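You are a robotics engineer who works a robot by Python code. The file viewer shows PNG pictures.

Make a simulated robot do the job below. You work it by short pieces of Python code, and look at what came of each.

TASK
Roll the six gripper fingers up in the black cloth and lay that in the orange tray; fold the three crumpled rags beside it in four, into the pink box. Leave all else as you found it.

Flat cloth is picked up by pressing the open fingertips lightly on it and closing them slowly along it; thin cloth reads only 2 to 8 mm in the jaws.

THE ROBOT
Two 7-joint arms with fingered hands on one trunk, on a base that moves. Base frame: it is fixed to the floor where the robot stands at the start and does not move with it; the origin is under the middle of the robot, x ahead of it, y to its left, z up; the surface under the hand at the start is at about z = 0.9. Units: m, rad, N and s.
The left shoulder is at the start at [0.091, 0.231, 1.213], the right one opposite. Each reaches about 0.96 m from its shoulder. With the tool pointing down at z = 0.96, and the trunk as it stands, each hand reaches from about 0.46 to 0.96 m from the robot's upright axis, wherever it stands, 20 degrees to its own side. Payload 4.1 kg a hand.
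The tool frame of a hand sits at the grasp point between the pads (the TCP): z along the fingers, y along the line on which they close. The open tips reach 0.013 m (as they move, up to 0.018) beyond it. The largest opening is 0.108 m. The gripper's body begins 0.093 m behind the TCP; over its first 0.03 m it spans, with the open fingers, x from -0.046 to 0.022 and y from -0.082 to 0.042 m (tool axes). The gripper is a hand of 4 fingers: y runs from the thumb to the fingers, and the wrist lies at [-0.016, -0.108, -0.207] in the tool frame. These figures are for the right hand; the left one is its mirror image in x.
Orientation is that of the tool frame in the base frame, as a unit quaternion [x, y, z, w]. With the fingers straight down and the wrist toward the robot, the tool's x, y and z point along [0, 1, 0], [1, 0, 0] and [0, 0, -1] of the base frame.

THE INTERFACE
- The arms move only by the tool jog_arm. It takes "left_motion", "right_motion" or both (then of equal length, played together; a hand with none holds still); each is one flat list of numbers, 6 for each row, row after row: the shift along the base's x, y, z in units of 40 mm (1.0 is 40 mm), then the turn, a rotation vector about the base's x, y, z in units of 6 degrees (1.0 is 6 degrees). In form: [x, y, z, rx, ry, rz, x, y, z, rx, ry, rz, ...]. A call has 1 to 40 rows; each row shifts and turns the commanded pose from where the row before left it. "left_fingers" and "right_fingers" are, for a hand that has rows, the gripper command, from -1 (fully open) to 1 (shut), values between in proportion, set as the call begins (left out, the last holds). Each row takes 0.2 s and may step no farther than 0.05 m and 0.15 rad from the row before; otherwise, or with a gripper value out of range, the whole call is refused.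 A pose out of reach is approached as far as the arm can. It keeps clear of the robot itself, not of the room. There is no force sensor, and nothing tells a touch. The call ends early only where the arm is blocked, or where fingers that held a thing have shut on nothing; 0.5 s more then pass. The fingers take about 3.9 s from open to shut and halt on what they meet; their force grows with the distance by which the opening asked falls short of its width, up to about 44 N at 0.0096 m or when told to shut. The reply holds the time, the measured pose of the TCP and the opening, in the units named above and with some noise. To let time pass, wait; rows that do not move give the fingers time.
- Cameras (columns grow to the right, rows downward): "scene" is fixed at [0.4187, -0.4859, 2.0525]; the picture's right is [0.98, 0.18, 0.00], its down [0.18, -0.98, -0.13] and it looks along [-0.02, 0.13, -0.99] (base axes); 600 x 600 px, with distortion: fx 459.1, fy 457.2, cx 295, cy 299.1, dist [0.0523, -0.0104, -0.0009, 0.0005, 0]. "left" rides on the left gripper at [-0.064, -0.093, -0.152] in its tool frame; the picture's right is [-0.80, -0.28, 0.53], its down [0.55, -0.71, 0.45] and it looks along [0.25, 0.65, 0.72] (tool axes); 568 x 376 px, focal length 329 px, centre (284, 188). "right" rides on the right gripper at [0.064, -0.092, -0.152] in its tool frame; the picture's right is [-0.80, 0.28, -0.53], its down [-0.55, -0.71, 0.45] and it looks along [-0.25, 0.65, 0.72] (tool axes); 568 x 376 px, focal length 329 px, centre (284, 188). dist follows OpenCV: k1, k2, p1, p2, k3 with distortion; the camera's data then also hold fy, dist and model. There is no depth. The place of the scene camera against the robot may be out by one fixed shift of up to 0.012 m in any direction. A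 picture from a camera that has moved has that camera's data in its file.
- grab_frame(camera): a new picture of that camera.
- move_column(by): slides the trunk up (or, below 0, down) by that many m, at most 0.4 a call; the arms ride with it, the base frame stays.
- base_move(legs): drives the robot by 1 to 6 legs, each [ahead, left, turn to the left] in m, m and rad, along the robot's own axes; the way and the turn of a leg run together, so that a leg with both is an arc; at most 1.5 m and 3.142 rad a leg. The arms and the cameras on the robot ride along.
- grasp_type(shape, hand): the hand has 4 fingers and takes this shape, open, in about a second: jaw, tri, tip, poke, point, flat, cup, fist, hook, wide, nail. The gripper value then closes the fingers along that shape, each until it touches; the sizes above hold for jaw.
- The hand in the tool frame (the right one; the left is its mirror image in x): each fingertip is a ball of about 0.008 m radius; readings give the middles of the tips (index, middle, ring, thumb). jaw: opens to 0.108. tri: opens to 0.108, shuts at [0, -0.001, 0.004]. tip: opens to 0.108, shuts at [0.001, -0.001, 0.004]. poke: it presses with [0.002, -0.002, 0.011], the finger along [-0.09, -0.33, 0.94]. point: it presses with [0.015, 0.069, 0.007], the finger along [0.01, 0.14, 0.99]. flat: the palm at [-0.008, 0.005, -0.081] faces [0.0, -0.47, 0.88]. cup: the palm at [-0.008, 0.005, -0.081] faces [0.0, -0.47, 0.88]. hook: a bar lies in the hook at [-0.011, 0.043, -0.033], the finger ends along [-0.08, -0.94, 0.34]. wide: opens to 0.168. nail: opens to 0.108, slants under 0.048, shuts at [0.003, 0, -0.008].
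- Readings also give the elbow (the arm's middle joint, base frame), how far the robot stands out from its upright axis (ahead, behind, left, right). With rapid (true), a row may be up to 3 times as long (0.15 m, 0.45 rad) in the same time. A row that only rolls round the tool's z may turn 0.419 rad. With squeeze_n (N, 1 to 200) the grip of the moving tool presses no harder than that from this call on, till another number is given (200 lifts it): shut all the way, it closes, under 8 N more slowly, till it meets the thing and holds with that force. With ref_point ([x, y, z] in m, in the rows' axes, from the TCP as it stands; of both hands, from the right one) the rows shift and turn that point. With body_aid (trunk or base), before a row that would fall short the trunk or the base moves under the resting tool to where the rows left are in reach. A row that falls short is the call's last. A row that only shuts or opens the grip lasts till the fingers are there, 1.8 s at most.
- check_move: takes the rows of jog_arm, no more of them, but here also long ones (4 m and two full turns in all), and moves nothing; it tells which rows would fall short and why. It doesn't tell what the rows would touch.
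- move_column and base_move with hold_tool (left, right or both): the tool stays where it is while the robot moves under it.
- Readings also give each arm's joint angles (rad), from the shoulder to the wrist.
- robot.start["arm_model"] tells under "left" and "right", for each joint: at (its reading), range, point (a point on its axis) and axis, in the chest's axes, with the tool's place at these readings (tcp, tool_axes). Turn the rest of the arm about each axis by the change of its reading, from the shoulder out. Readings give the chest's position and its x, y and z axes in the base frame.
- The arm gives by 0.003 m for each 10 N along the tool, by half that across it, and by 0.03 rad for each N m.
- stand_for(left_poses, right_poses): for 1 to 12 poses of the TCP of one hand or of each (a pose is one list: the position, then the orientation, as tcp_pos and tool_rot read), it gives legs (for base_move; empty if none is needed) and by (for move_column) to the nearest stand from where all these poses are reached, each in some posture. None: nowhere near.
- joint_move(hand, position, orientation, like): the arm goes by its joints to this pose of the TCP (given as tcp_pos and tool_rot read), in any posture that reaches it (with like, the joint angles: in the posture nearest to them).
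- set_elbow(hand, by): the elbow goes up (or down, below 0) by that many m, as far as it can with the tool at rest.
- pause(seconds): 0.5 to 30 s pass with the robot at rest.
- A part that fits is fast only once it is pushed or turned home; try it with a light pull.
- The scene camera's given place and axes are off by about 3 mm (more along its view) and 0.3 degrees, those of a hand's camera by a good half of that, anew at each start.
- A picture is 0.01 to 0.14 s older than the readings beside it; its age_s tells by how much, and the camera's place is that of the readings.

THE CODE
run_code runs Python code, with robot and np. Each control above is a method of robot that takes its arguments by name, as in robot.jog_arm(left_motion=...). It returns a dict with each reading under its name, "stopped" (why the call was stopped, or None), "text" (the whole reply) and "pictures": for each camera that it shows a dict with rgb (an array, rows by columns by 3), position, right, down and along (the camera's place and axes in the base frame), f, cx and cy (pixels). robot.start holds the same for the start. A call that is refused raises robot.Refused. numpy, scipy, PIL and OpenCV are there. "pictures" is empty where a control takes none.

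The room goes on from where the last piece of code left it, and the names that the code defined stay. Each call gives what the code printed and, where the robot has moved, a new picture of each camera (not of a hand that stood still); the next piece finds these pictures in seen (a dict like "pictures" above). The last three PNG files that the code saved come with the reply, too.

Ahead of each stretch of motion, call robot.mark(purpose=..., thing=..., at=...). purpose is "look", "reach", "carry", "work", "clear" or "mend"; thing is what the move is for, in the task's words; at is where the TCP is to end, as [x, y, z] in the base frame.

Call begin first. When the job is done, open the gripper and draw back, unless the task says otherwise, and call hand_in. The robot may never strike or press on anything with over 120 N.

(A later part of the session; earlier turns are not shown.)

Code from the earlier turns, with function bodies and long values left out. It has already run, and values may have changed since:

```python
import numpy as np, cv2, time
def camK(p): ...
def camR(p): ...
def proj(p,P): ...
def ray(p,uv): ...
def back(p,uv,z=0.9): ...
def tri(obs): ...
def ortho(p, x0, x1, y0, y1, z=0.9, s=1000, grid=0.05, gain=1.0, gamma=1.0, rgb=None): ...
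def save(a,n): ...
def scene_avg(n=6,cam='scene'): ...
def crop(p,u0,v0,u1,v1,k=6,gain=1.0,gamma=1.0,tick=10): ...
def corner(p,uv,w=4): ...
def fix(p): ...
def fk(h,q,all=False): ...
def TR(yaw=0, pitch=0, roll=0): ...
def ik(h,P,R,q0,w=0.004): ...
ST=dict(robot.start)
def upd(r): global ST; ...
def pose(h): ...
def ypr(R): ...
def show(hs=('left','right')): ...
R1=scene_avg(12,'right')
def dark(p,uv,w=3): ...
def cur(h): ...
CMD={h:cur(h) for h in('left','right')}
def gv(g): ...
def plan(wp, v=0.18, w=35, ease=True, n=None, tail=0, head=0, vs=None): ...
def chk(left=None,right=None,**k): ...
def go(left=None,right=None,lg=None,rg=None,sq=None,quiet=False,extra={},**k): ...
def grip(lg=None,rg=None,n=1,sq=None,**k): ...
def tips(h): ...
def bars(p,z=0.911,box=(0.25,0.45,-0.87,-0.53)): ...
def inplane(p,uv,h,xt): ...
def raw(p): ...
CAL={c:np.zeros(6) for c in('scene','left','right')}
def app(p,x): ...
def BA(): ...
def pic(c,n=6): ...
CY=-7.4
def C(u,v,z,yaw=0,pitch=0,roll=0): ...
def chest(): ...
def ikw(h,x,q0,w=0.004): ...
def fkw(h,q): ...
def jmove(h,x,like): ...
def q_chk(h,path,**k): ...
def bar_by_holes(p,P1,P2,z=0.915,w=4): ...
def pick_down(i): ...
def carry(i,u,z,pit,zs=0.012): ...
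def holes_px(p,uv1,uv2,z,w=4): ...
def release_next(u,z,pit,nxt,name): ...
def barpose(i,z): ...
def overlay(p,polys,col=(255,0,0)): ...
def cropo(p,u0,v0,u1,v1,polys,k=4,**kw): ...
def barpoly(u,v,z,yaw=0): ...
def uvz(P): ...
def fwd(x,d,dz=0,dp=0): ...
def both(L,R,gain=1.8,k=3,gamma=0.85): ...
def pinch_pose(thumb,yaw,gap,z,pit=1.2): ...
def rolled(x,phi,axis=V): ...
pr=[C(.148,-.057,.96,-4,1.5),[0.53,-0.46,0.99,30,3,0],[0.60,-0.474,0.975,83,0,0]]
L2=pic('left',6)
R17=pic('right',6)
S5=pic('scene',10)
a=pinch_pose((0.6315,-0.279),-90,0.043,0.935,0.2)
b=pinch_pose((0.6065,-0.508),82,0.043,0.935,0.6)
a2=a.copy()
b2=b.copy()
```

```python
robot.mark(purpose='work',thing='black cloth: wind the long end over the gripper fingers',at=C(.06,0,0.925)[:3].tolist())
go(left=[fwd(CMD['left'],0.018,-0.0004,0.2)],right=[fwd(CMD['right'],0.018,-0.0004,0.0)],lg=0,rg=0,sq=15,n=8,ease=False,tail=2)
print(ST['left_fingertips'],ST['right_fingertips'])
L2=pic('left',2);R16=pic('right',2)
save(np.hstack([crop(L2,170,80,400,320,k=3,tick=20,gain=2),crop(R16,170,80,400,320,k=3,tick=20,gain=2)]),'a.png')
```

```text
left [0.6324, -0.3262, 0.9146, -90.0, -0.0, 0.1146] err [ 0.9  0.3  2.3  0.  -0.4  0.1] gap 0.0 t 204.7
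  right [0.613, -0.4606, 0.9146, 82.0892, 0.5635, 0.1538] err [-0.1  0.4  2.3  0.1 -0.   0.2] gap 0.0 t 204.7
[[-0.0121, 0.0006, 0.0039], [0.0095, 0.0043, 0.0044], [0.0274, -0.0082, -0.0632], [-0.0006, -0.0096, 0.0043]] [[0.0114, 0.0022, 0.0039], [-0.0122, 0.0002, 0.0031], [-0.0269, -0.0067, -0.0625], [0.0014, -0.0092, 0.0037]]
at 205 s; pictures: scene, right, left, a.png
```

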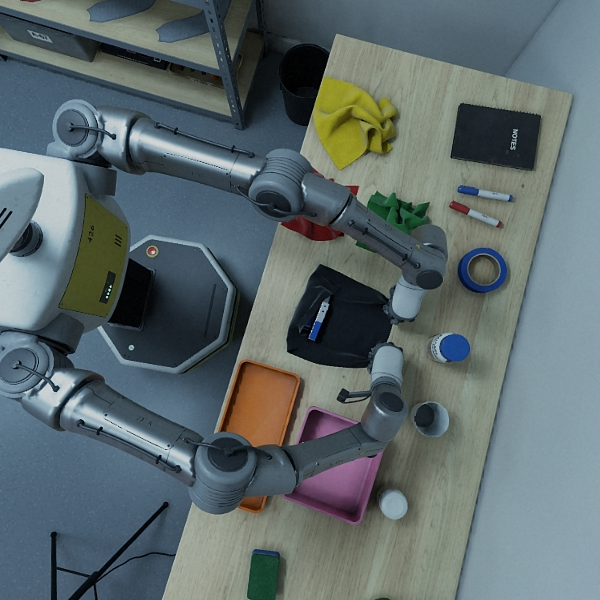

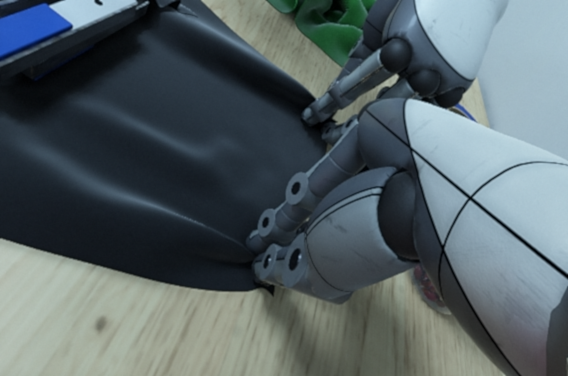

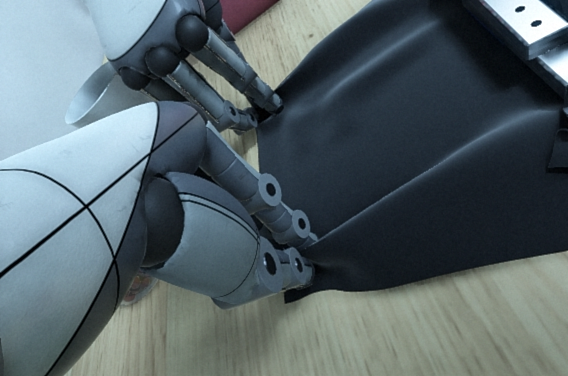

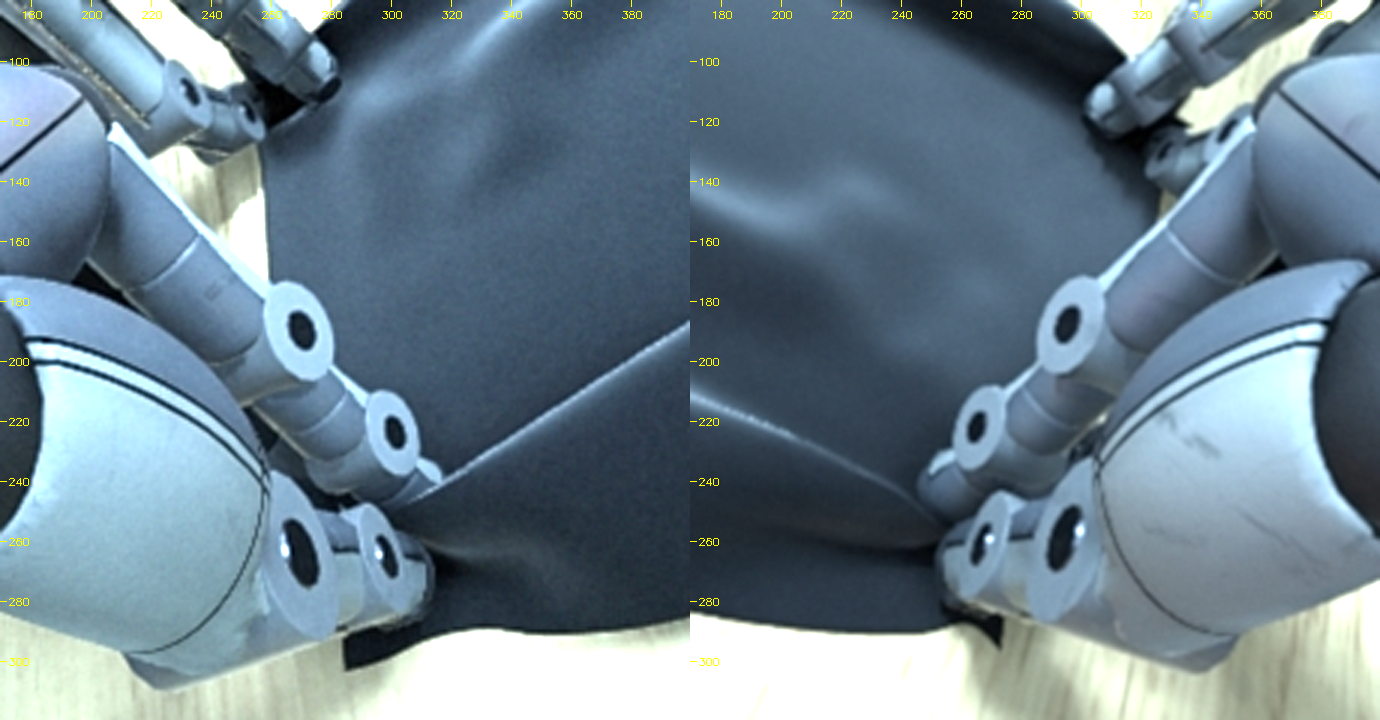

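```python
CMD['left']=cur('left');CMD['right']=cur('right')
print(uvz(CMD['left']),uvz(CMD['right']))
yl=CMD['left'][3]-CY;yr=CMD['right'][3]-CY
def arc(u,z,phi,dv=0): return rolled(C(u,.067+dv,z,yl),phi),rolled(C(u,-.067-dv,z,yr),phi)
A1=[arc(.305,.945,0),arc(.275,.995,-5),arc(.225,1.033,-12),arc(.16,1.047,-20)]
for PH in(-30,-45,-55):
    A2=[arc(.10,1.03,PH*.6),arc(.06,.985,PH*.85),arc(.04,.93,PH)]
    rows,_=plan({'left':[a[0] for a in A1+A2],'right':[a[1] for a in A1+A2]},v=0.08,w=20)
    print(PH,len(rows['left']),robot.check_move(left_motion=rows['left'].ravel().tolist(),right_motion=rows['right'].ravel().tolist())['text'].split('\n')[0][:450])
go(left=[a[0] for a in A1[:2]],right=[a[1] for a in A1[:2]],v=0.06)
L2=pic('left',2);R16=pic('right',2)
```

```text
[0.3093 0.0672 0.9146] [ 0.3074 -0.0686  0.9146]
-30 26 every row is in reach
-45 26 every row is in reach
-55 26 left hand would fall short: row 26 (row 26: joint 5, 7 at its end (1 is at the shoulder); short by 0.007 m and 0.017 rad; another posture of the arm reaches the last pose; with body_aid the robot looks for a place from which the rows are in reach)
  left [0.5968, -0.3222, 0.9927, -89.9184, 0.8063, 4.6997] err [-1.5 -0.2 -2.3  0.1  0.2 -0.3] gap 0.0 t 207.2
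  right [0.5814, -0.4556, 0.9933, 81.9731, 0.1243, -5.0452] err [ 0.3 -0.7 -1.7 -0.1  0.1 -0. ] gap 0.0 t 207.2
at 207 s; pictures: scene, right, left
```

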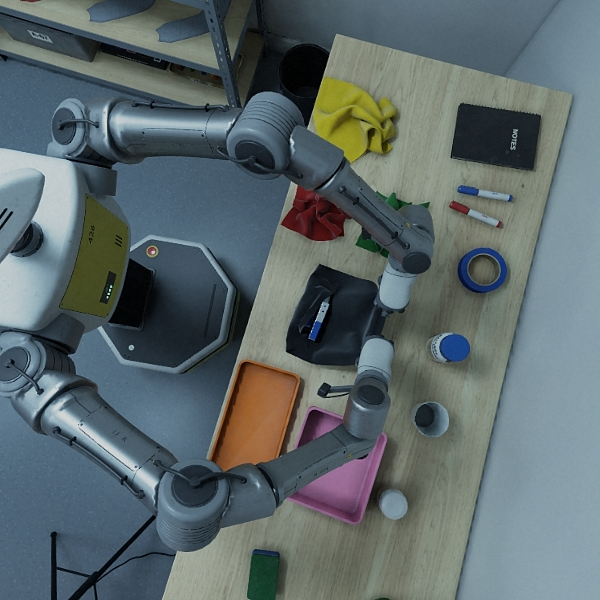

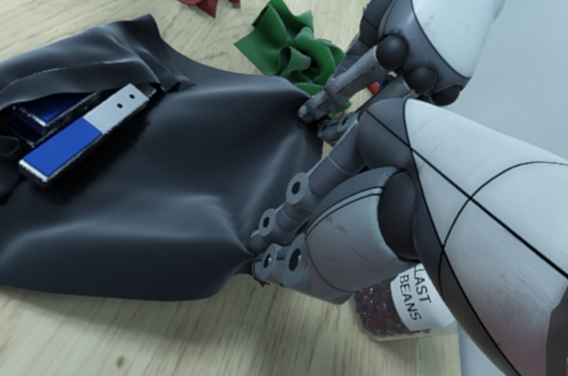

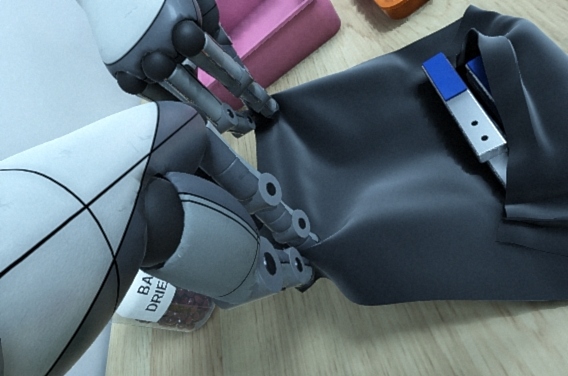

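```python
A1=[arc(.225,1.033,-12),arc(.16,1.047,-20),arc(.12,1.04,-26)]
go(left=[a[0] for a in A1],right=[a[1] for a in A1],v=0.07,w=15)
show()
L2=pic('left',3);R16=pic('right',3);S5=pic('scene',4)
save(np.hstack([crop(L2,168,0,568,376,k=2,tick=20,gain=2),crop(R16,0,0,400,376,k=2,tick=20,gain=2)]),'a.png')
save(ortho(S5,0.3,0.6,-0.54,-0.22,z=0.915,s=2500,grid=0.02,gain=3,gamma=0.8),'b.png')
```

```text
left [0.443, -0.3022, 1.0379, -90.9455, 3.6638, 25.4609] err [-1.6 -0.2 -2.1 -0.2  0.4 -0.4] gap 0.0 t 210.6
  right [0.427, -0.4354, 1.0388, 81.9513, 0.3154, -25.8206] err [-0.4 -0.5 -1.2 -0.2  0.1  0.2] gap 0.0 t 210.6
left [0.443, -0.3022, 1.0379] [-90.9   3.7  25.5] gap 0.0 q [2.316, 0.855, -2.351, 1.972, -2.578, -0.138, -2.183] elb [0.206, -0.031, 1.481]
right [0.427, -0.4354, 1.0388] [ 82.    0.3 -25.8] gap 0.0 q [2.238, 0.958, -2.477, 2.122, -0.41, -0.117, 1.848] elb [0.216, -0.758, 1.455]
t 210.6 stopped None base [-0.1387, -0.3758, 0.009] chest [-0.1331, -0.3761, 1.1889]
at 211 s; pictures: scene, right, left, a.png, b.png
```

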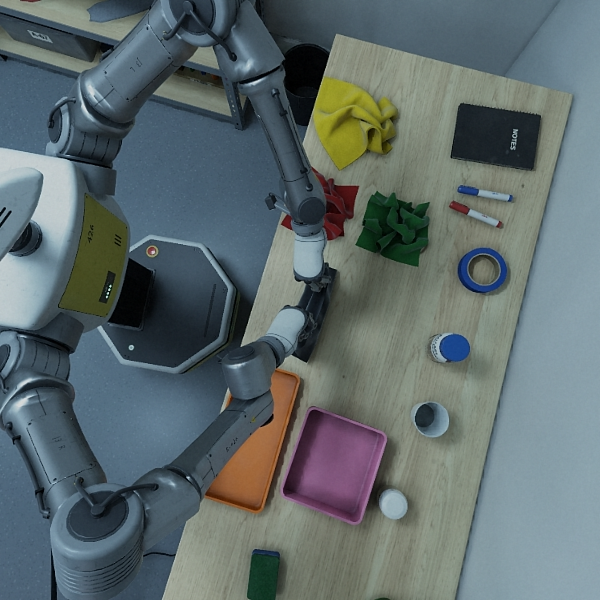

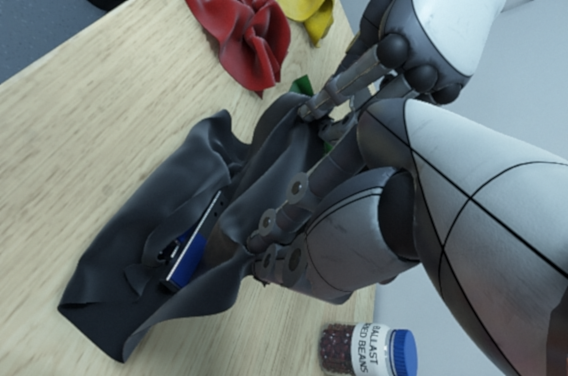

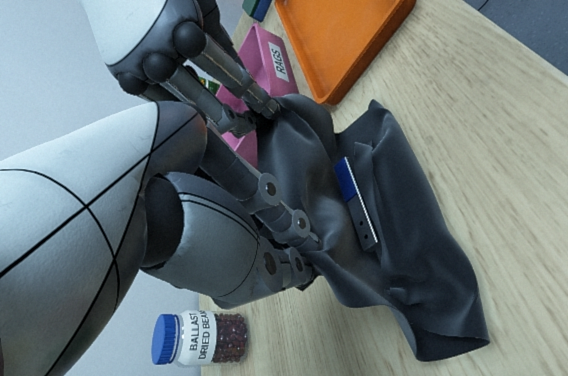

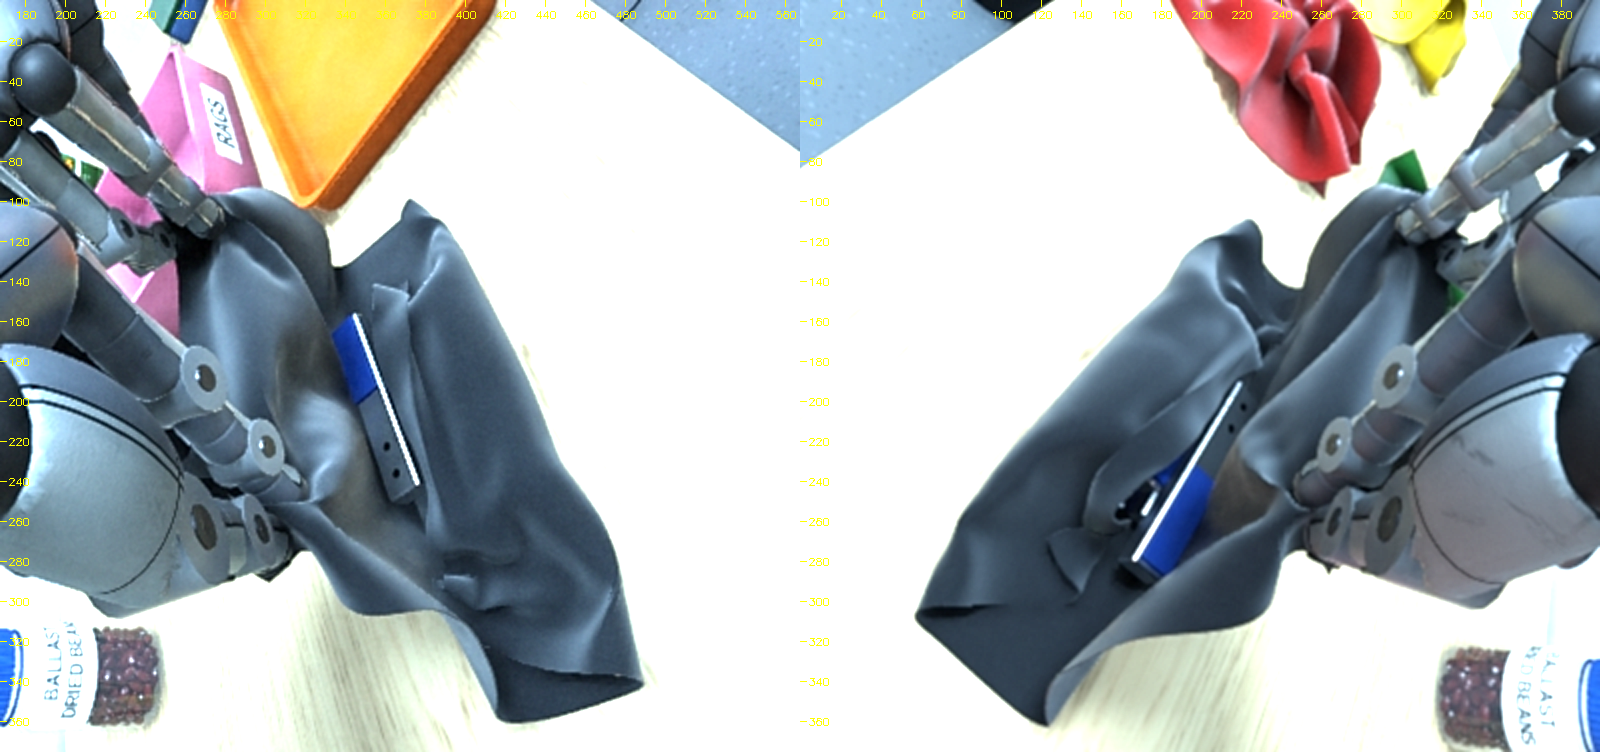

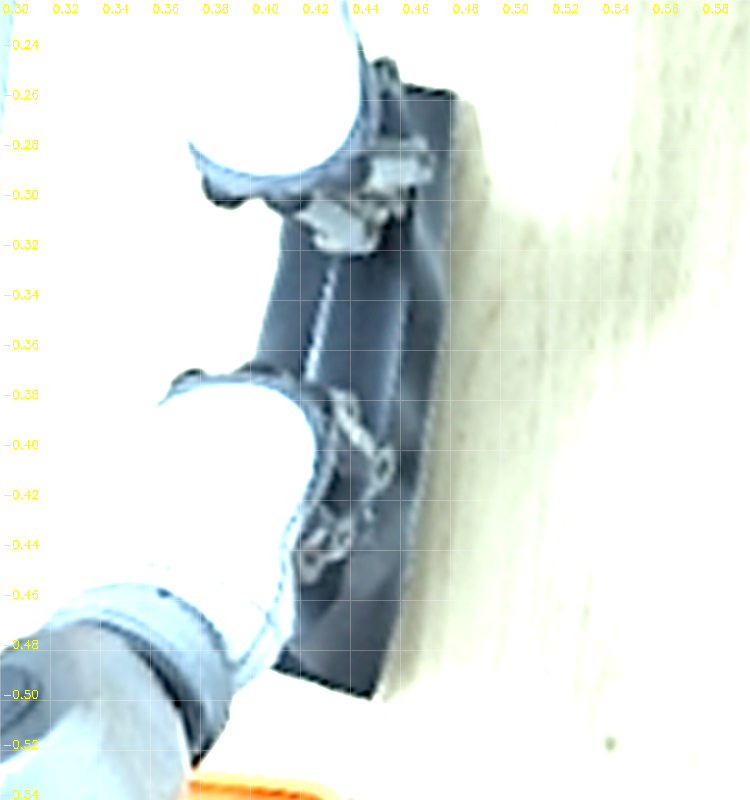

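```python
CMD['left']=cur('left');CMD['right']=cur('right')
A1=[arc(.085,1.015,-34),arc(.06,.98,-41),arc(.052,.945,-45)]
chk(left=[a[0] for a in A1],right=[a[1] for a in A1],v=0.05,w=12)
go(left=[a[0] for a in A1],right=[a[1] for a in A1],v=0.05,w=12)
show()
L2=pic('left',3);R16=pic('right',3);S5=pic('scene',4)
save(np.hstack([crop(L2,168,0,568,376,k=2,tick=20,gain=2),crop(R16,0,0,400,376,k=2,tick=20,gain=2)]),'a.png')
save(ortho(S5,0.3,0.6,-0.54,-0.22,z=0.92,s=2500,grid=0.02,gain=3,gamma=0.8),'b.png')
```

```text
14 rows: every row is in reach
left fingertips at the last pose, as now bent (base frame): [[0.372, -0.295, 0.934], [0.387, -0.297, 0.949], [0.347, -0.282, 1.014], [0.38, -0.286, 0.941]]
right fingertips at the last pose, as now bent (base frame): [[0.356, -0.423, 0.935], [0.37, -0.427, 0.95], [0.328, -0.426, 1.014], [0.361, -0.434, 0.941]]
  left [0.3788, -0.2931, 0.9447, -92.0435, 5.2362, 44.9536] err [ 1.6  0.2 -0.3  0.1  0.   0.2] gap 0.0 t 214.7
  right [0.3605, -0.4248, 0.9444, 82.4633, 0.4164, -45.3891] err [ 0.6  1.3 -0.6  0.2  0.1 -0.4] gap 0.0 t 214.7
left [0.3788, -0.2931, 0.9447] [-92.    5.2  45. ] gap 0.0 q [1.511, 1.14, -1.651, 2.372, -2.822, 0.593, -2.674] elb [0.226, 0.12, 1.268]
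right [0.3605, -0.4248, 0.9444] [ 82.5   0.4 -45.4] gap 0.0 q [1.922, 0.763, -2.508, 2.443, -0.365, -1.049, 1.426] elb [0.295, -0.72, 1.354]
t 214.7 stopped None base [-0.1388, -0.3758, 0.009] chest [-0.1336, -0.3752, 1.1884]
at 215 s; pictures: scene, right, left, a.png, b.png
```

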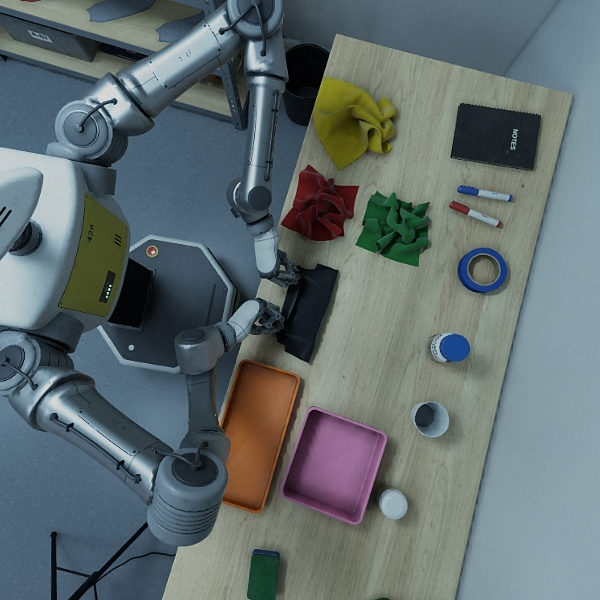

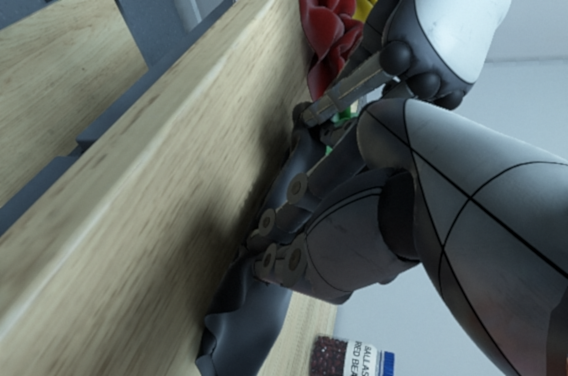

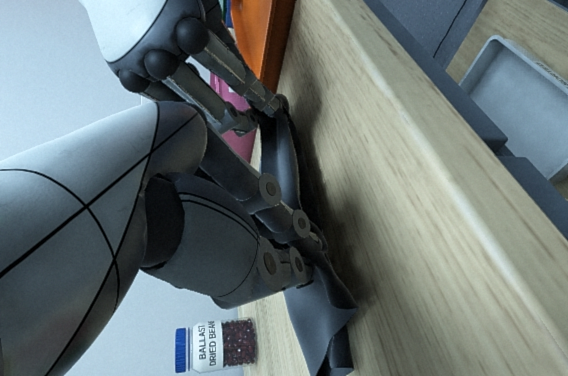

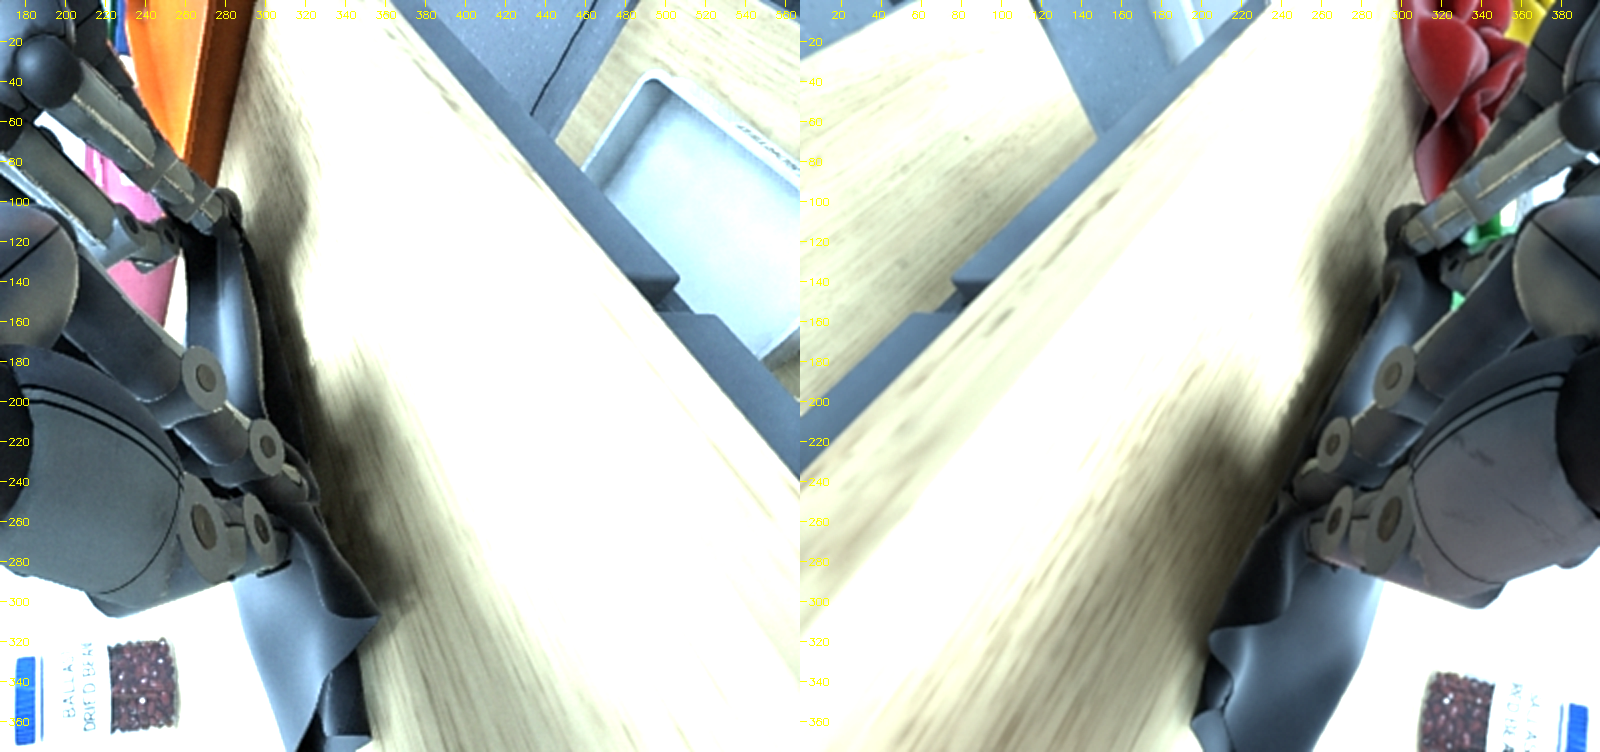

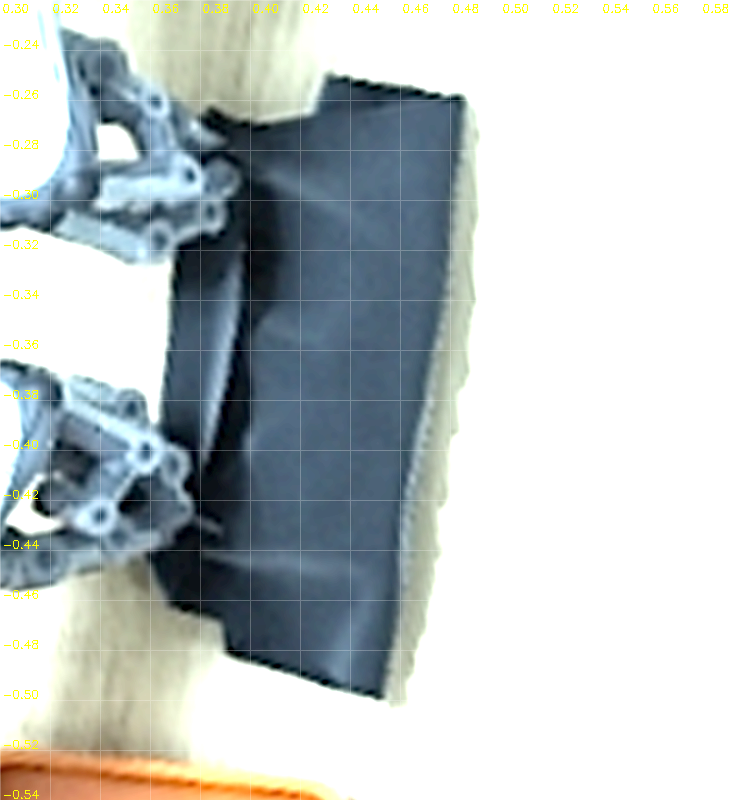

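```python
A1=[arc(.042,.943,-45)]
go(left=[a[0] for a in A1],right=[a[1] for a in A1],v=0.03)
robot.mark(purpose='clear',thing='long end of the black cloth',at=C(.0,-.085,0.975)[:3].tolist())
A1=[arc(.036,.944,-45,0.002),arc(.012,.96,-40,0.012),arc(.005,.985,-30,0.025)]
chk(left=[a[0] for a in A1],right=[a[1] for a in A1],vs=[.012,.05,.07],w=18)
go(left=[a[0] for a in A1],right=[a[1] for a in A1],lg=0.03,rg=0.03,vs=[.012,.05,.07],w=18)
show()
L2=pic('left',3);R16=pic('right',3);S5=pic('scene',4)
save(np.hstack([crop(L2,168,0,568,376,k=2,tick=20,gain=2),crop(R16,0,0,400,376,k=2,tick=20,gain=2)]),'a.png')
save(ortho(S5,0.3,0.6,-0.54,-0.22,z=0.92,s=2500,grid=0.02,gain=3,gamma=0.8),'b.png')
```

```text
left [0.368, -0.2916, 0.943, -91.9373, 5.2801, 44.9495] err [0.7 0.4 0.  0.2 0.1 0.2] gap 0.0 t 215.6
  right [0.3499, -0.4237, 0.9424, 82.4633, 0.4164, -45.3891] err [-0.1  1.2 -0.6  0.2  0.1 -0.4] gap 0.0 t 215.6
10 rows: right hand would fall short: row 6, 7 (row 6: joint 3, 4 at its end (1 is at the shoulder); short by 0.012 m and 0.035 rad; another posture of the arm reaches the last pose; with body_aid the robot looks for a place from which the rows are in reach)
left fingertips at the last pose, as now bent (base frame): [[0.326, -0.264, 0.976], [0.344, -0.267, 0.987], [0.322, -0.254, 1.06], [0.336, -0.255, 0.981]]
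right fingertips at the last pose, as now bent (base frame): [[0.304, -0.441, 0.976], [0.321, -0.445, 0.988], [0.297, -0.448, 1.059], [0.31, -0.452, 0.981]]
  left [0.343, -0.279, 0.9575, -91.6837, 5.1248, 41.2277] err [  9.2 -16.6 -27.5  -0.7   1.4  11.4] gap 0.0305 t 217.9
  right [0.332, -0.428, 0.949, 82.548, 0.5207, -43.7395] err [ 21.9  16.9 -36.    0.4   0.3 -13.7] gap 0.0313 t 217.9
left [0.343, -0.279, 0.9575] [-91.7   5.1  41.2] gap 0.0305 q [1.573, 1.211, -1.682, 2.456, -2.726, 0.579, -2.677] elb [0.207, 0.133, 1.291]
right [0.332, -0.428, 0.949] [ 82.5   0.5 -43.7] gap 0.0313 q [1.965, 0.73, -2.564, 2.517, -0.379, -1.103, 1.484] elb [0.294, -0.705, 1.367]
t 217.9 stopped None base [-0.1388, -0.3758, 0.009] chest [-0.1339, -0.3757, 1.1885]
at 218 s; pictures: scene, right, left, a.png, b.png
```

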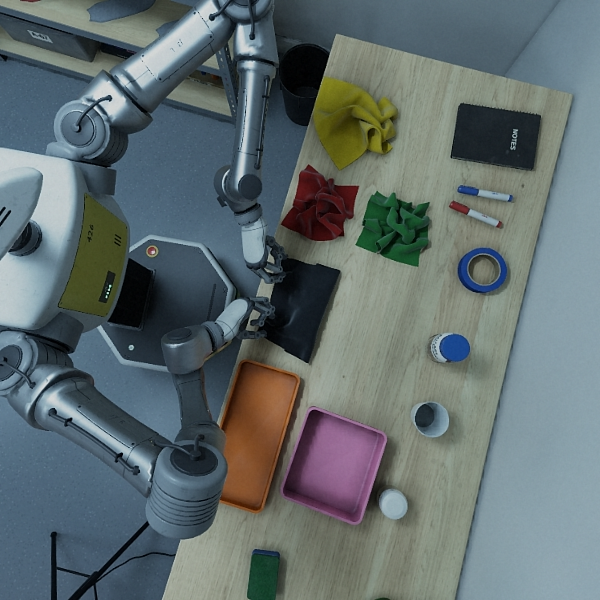

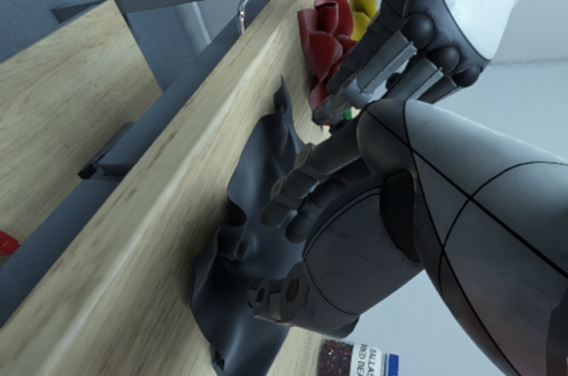

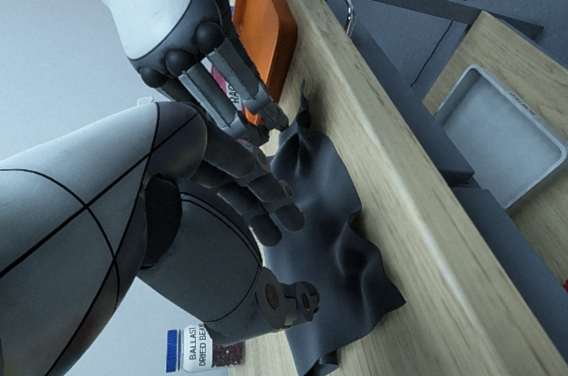

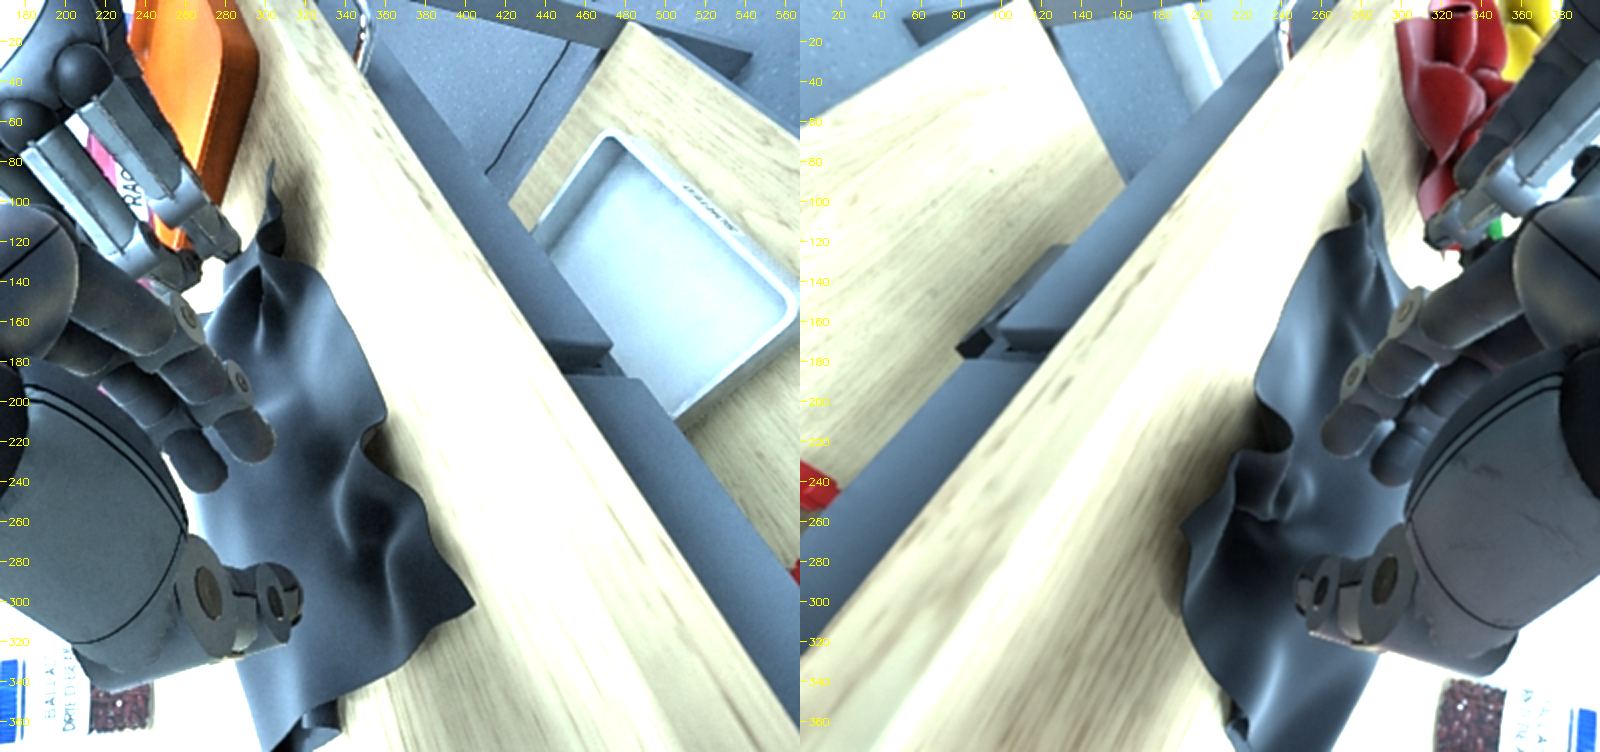

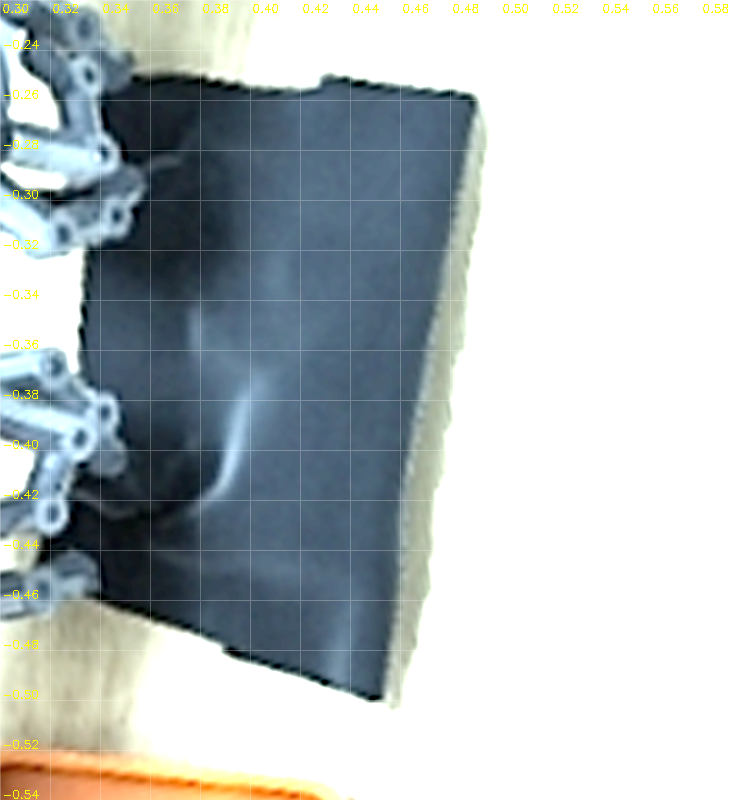

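```python
_go=go
def go(left=None,right=None,force=False,**k):
    wp={h:x for h,x in(('left',left),('right',right)) if x is not None}
    pk={a:b for a,b in k.items() if a in('v','w','ease','n','tail','head','vs')}
    rows,end=plan(wp,**pk)
    t=robot.check_move(**{h+'_motion':rows[h][:40].ravel().tolist() for h in rows})['text']
    if 'every row is in reach' not in t and not force: raise Exception(t)
    r=_go(left=left,right=right,**k)
    for h in wp:
        if np.linalg.norm(cur(h)[:3]-CMD[h][:3])>0.008: print('resync',h); CMD[h]=cur(h)
    return r
def ck(left=None,right=None,**k):
    wp={h:x for h,x in(('left',left),('right',right)) if x is not None}
    rows,end=plan(wp,**k); n=len(list(rows.values())[0])
    try: t=robot.check_move(**{h+'_motion':rows[h].ravel().tolist() for h in rows})['text']
    except Exception as e: t=str(e)
    return n,' | '.join(l[:150] for l in t.split('\n') if 'fingertips' not in l)
CMD['left']=cur('left');CMD['right']=cur('right')
R1c=app(R1,CAL['right'])
save(np.hstack([ortho(p,0.42,0.7,-0.87,-0.57,z=0.962,s=2200,grid=0.02,gain=g) for p,g in((R1c,1),(S5,1.4))]),'a.png')
TY=-6.0;TC=np.array([0.346,-0.693])
for pit in(0,15,25,35):
    pr=[C(.05,-.06,1.0,65,0,-15),C(.11,-.02,1.0,25,0,0),C(.1245,-.003,.97,0,0),C(.1245,-.003,.914,0,0),C(.1245,-.003,1.0,0,pit*.5),[0.42,-0.69,1.0,TY,pit,0],[0.385,-0.693,0.955,TY,pit,0],[0.346,-0.693,0.92,TY,0,0]]
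    print(pit,ck(right=pr,v=0.22,w=42))
```

```text
0 (35, 'every row is in reach')
15 (36, 'every row is in reach')
25 (42, 'motion must be a list of 6 to 240 entries')
35 (47, 'motion must be a list of 6 to 240 entries')
at 218 s; pictures: scene, a.png
```

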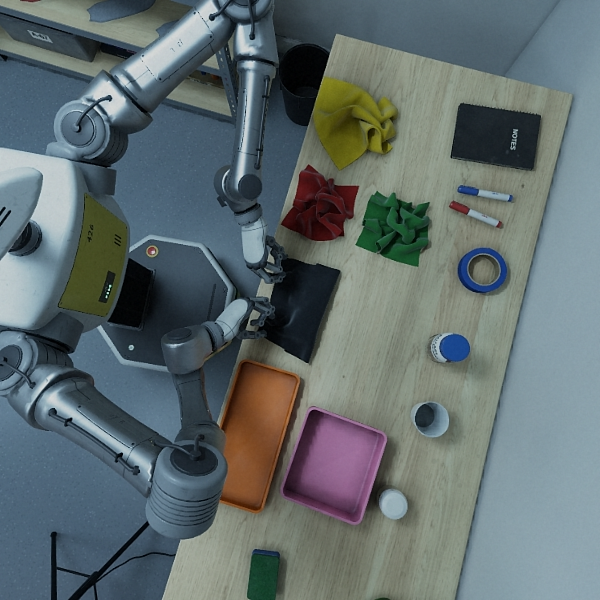

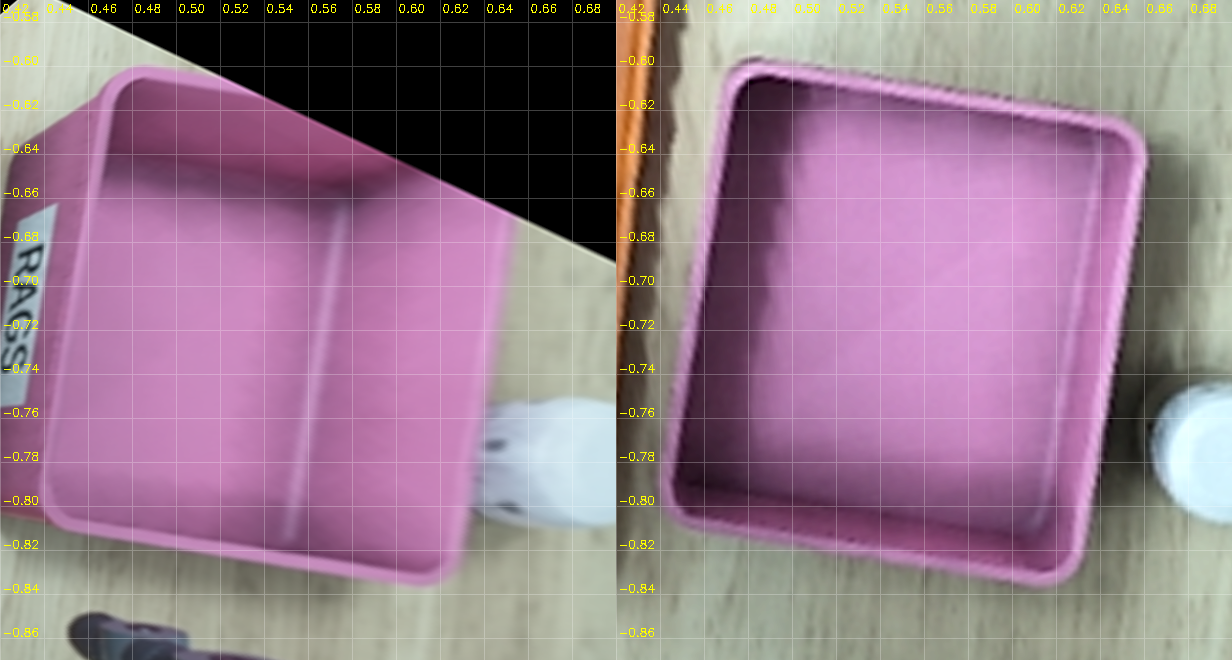

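```python
robot.mark(purpose='reach',thing='roll of black cloth',at=C(.1245,-.003,.913)[:3].tolist())
pl=[rolled(C(.03,.11,1.0,-82),-30),[0.39,-0.17,1.03,-75,0,8],[0.43,-0.14,1.04,-65,0,0]]
pr=[C(.05,-.06,1.0,65,0,-15),C(.11,-.02,1.0,25,0,0),C(.124,-.003,.972,-1,0)]
go(left=pl,right=pr,lg=0.045,rg=0.086,v=0.1,w=25)
show();print(ST['right_fingertips'])
L2=pic('left',3);R16=pic('right',3);S5=pic('scene',4)
save(np.hstack([crop(L2,168,0,568,376,k=2,tick=20,gain=2),crop(R16,0,0,400,376,k=2,tick=20,gain=2)]),'a.png')
save(np.hstack([ortho(p,0.3,0.54,-0.54,-0.22,z=0.92,s=2200,grid=0.02,gain=g,gamma=0.8) for p,g in((S5,3),(L2,2),(R16,2))]),'b.png')
```

```text
Traceback (most recent call last):
  File "code76", line 5, in <module>
    go(left=pl,right=pr,lg=0.045,rg=0.086,v=0.1,w=25)
    ~~^^^^^^^^^^^^^^^^^^^^^^^^^^^^^^^^^^^^^^^^^^^^^^^
  File "code75", line 8, in go
    if 'every row is in reach' not in t and not force: raise Exception(t)
                                                       ^^^^^^^^^^^^^^^^^^
Exception: left hand would fall short: row 15, 16, 17, 18, 19, 20, 21, 23 (row 15: joint 3, 5 at its end (1 is at the shoulder); short by 0.01 m and 0.052 rad; another posture of the arm reaches the last pose; with body_aid the robot looks for a place from which the rows are in reach)
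left fingertips at the last pose, as now bent (base frame): [[0.431, -0.164, 1.035], [0.448, -0.156, 1.035], [0.45, -0.121, 1.099], [0.42, -0.118, 1.036]]
right fingertips at the last pose, as now bent (base frame): [[0.463, -0.365, 0.968], [0.461, -0.385, 0.968], [0.428, -0.398, 1.032], [0.416, -0.369, 0.969]]
at 218 s; pictures: scene
```

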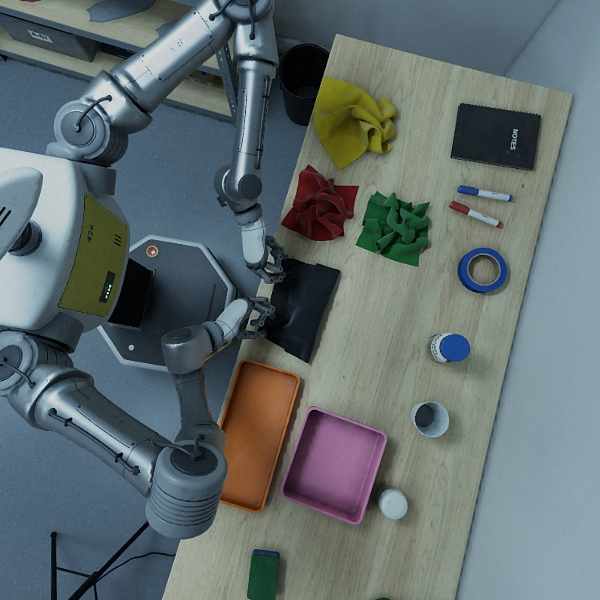

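```python
for yw in(-58,-50,-42):
    pl=[rolled(C(.025,.10,0.995,-72),-30),[0.355,-0.2,1.015,yw-5,0,8],[0.37,-0.17,1.02,yw,0,0]]
    res=ck(left=pl,right=pr,v=0.1,w=25); print(yw,res)
    if 'every' in res[1]: break
go(left=pl,right=pr,lg=0.045,rg=0.086,v=0.1,w=25)
show();print(ST['right_fingertips'])
L2=pic('left',3);R16=pic('right',3);S5=pic('scene',4)
save(np.hstack([crop(L2,168,0,568,376,k=2,tick=20,gain=2),crop(R16,0,0,400,376,k=2,tick=20,gain=2)]),'a.png')
save(np.hstack([ortho(p,0.3,0.54,-0.54,-0.22,z=0.92,s=2200,grid=0.02,gain=g,gamma=0.8) for p,g in((S5,3),(L2,2),(R16,2))]),'b.png')
```

```text
-58 (23, 'left hand would fall short: row 15, 17, 18, 19, 20, 21, 22 (row 15: joint 3 at its end (1 is at the shoulder); short by 0.004 m and 0.035 rad; another')
-50 (23, 'left hand would fall short: row 20, 21, 22 (row 20: joint 7 at its end (1 is at the shoulder); short by 0.008 m and 0.035 rad; another posture of the ')
-42 (23, 'every row is in reach')
  left [0.3697, -0.1693, 1.0193, -42.2033, -0.1977, -0.1632] err [-0.3  0.7 -0.7 -0.2 -0.2 -0.2] gap 0.044 t 223.1
  right [0.4395, -0.3711, 0.9724, -8.4362, -0.6586, 0.114] err [-0.1  0.8  0.4 -0.  -0.7  0.1] gap 0.0875 t 223.1
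left [0.3697, -0.1693, 1.0193] [-42.2  -0.2  -0.2] gap 0.044 q [1.963, 1.428, -2.075, 2.103, -1.45, 0.49, -2.922] elb [0.126, 0.16, 1.372]
right [0.4395, -0.3711, 0.9724] [-8.4 -0.7  0.1] gap 0.0875 q [2.142, 0.559, -2.196, 2.183, 1.026, -0.97, 2.409] elb [0.28, -0.614, 1.4219]
t 223.1 stopped None base [-0.1388, -0.3758, 0.009] chest [-0.1336, -0.3744, 1.1883]
[[0.0097, 0.0512, 0.0042], [-0.0088, 0.0511, 0.0036], [-0.0265, -0.0079, -0.0599], [-0.0059, -0.0505, 0.0022]]
at 223 s; pictures: scene, right, left, a.png, b.png
```

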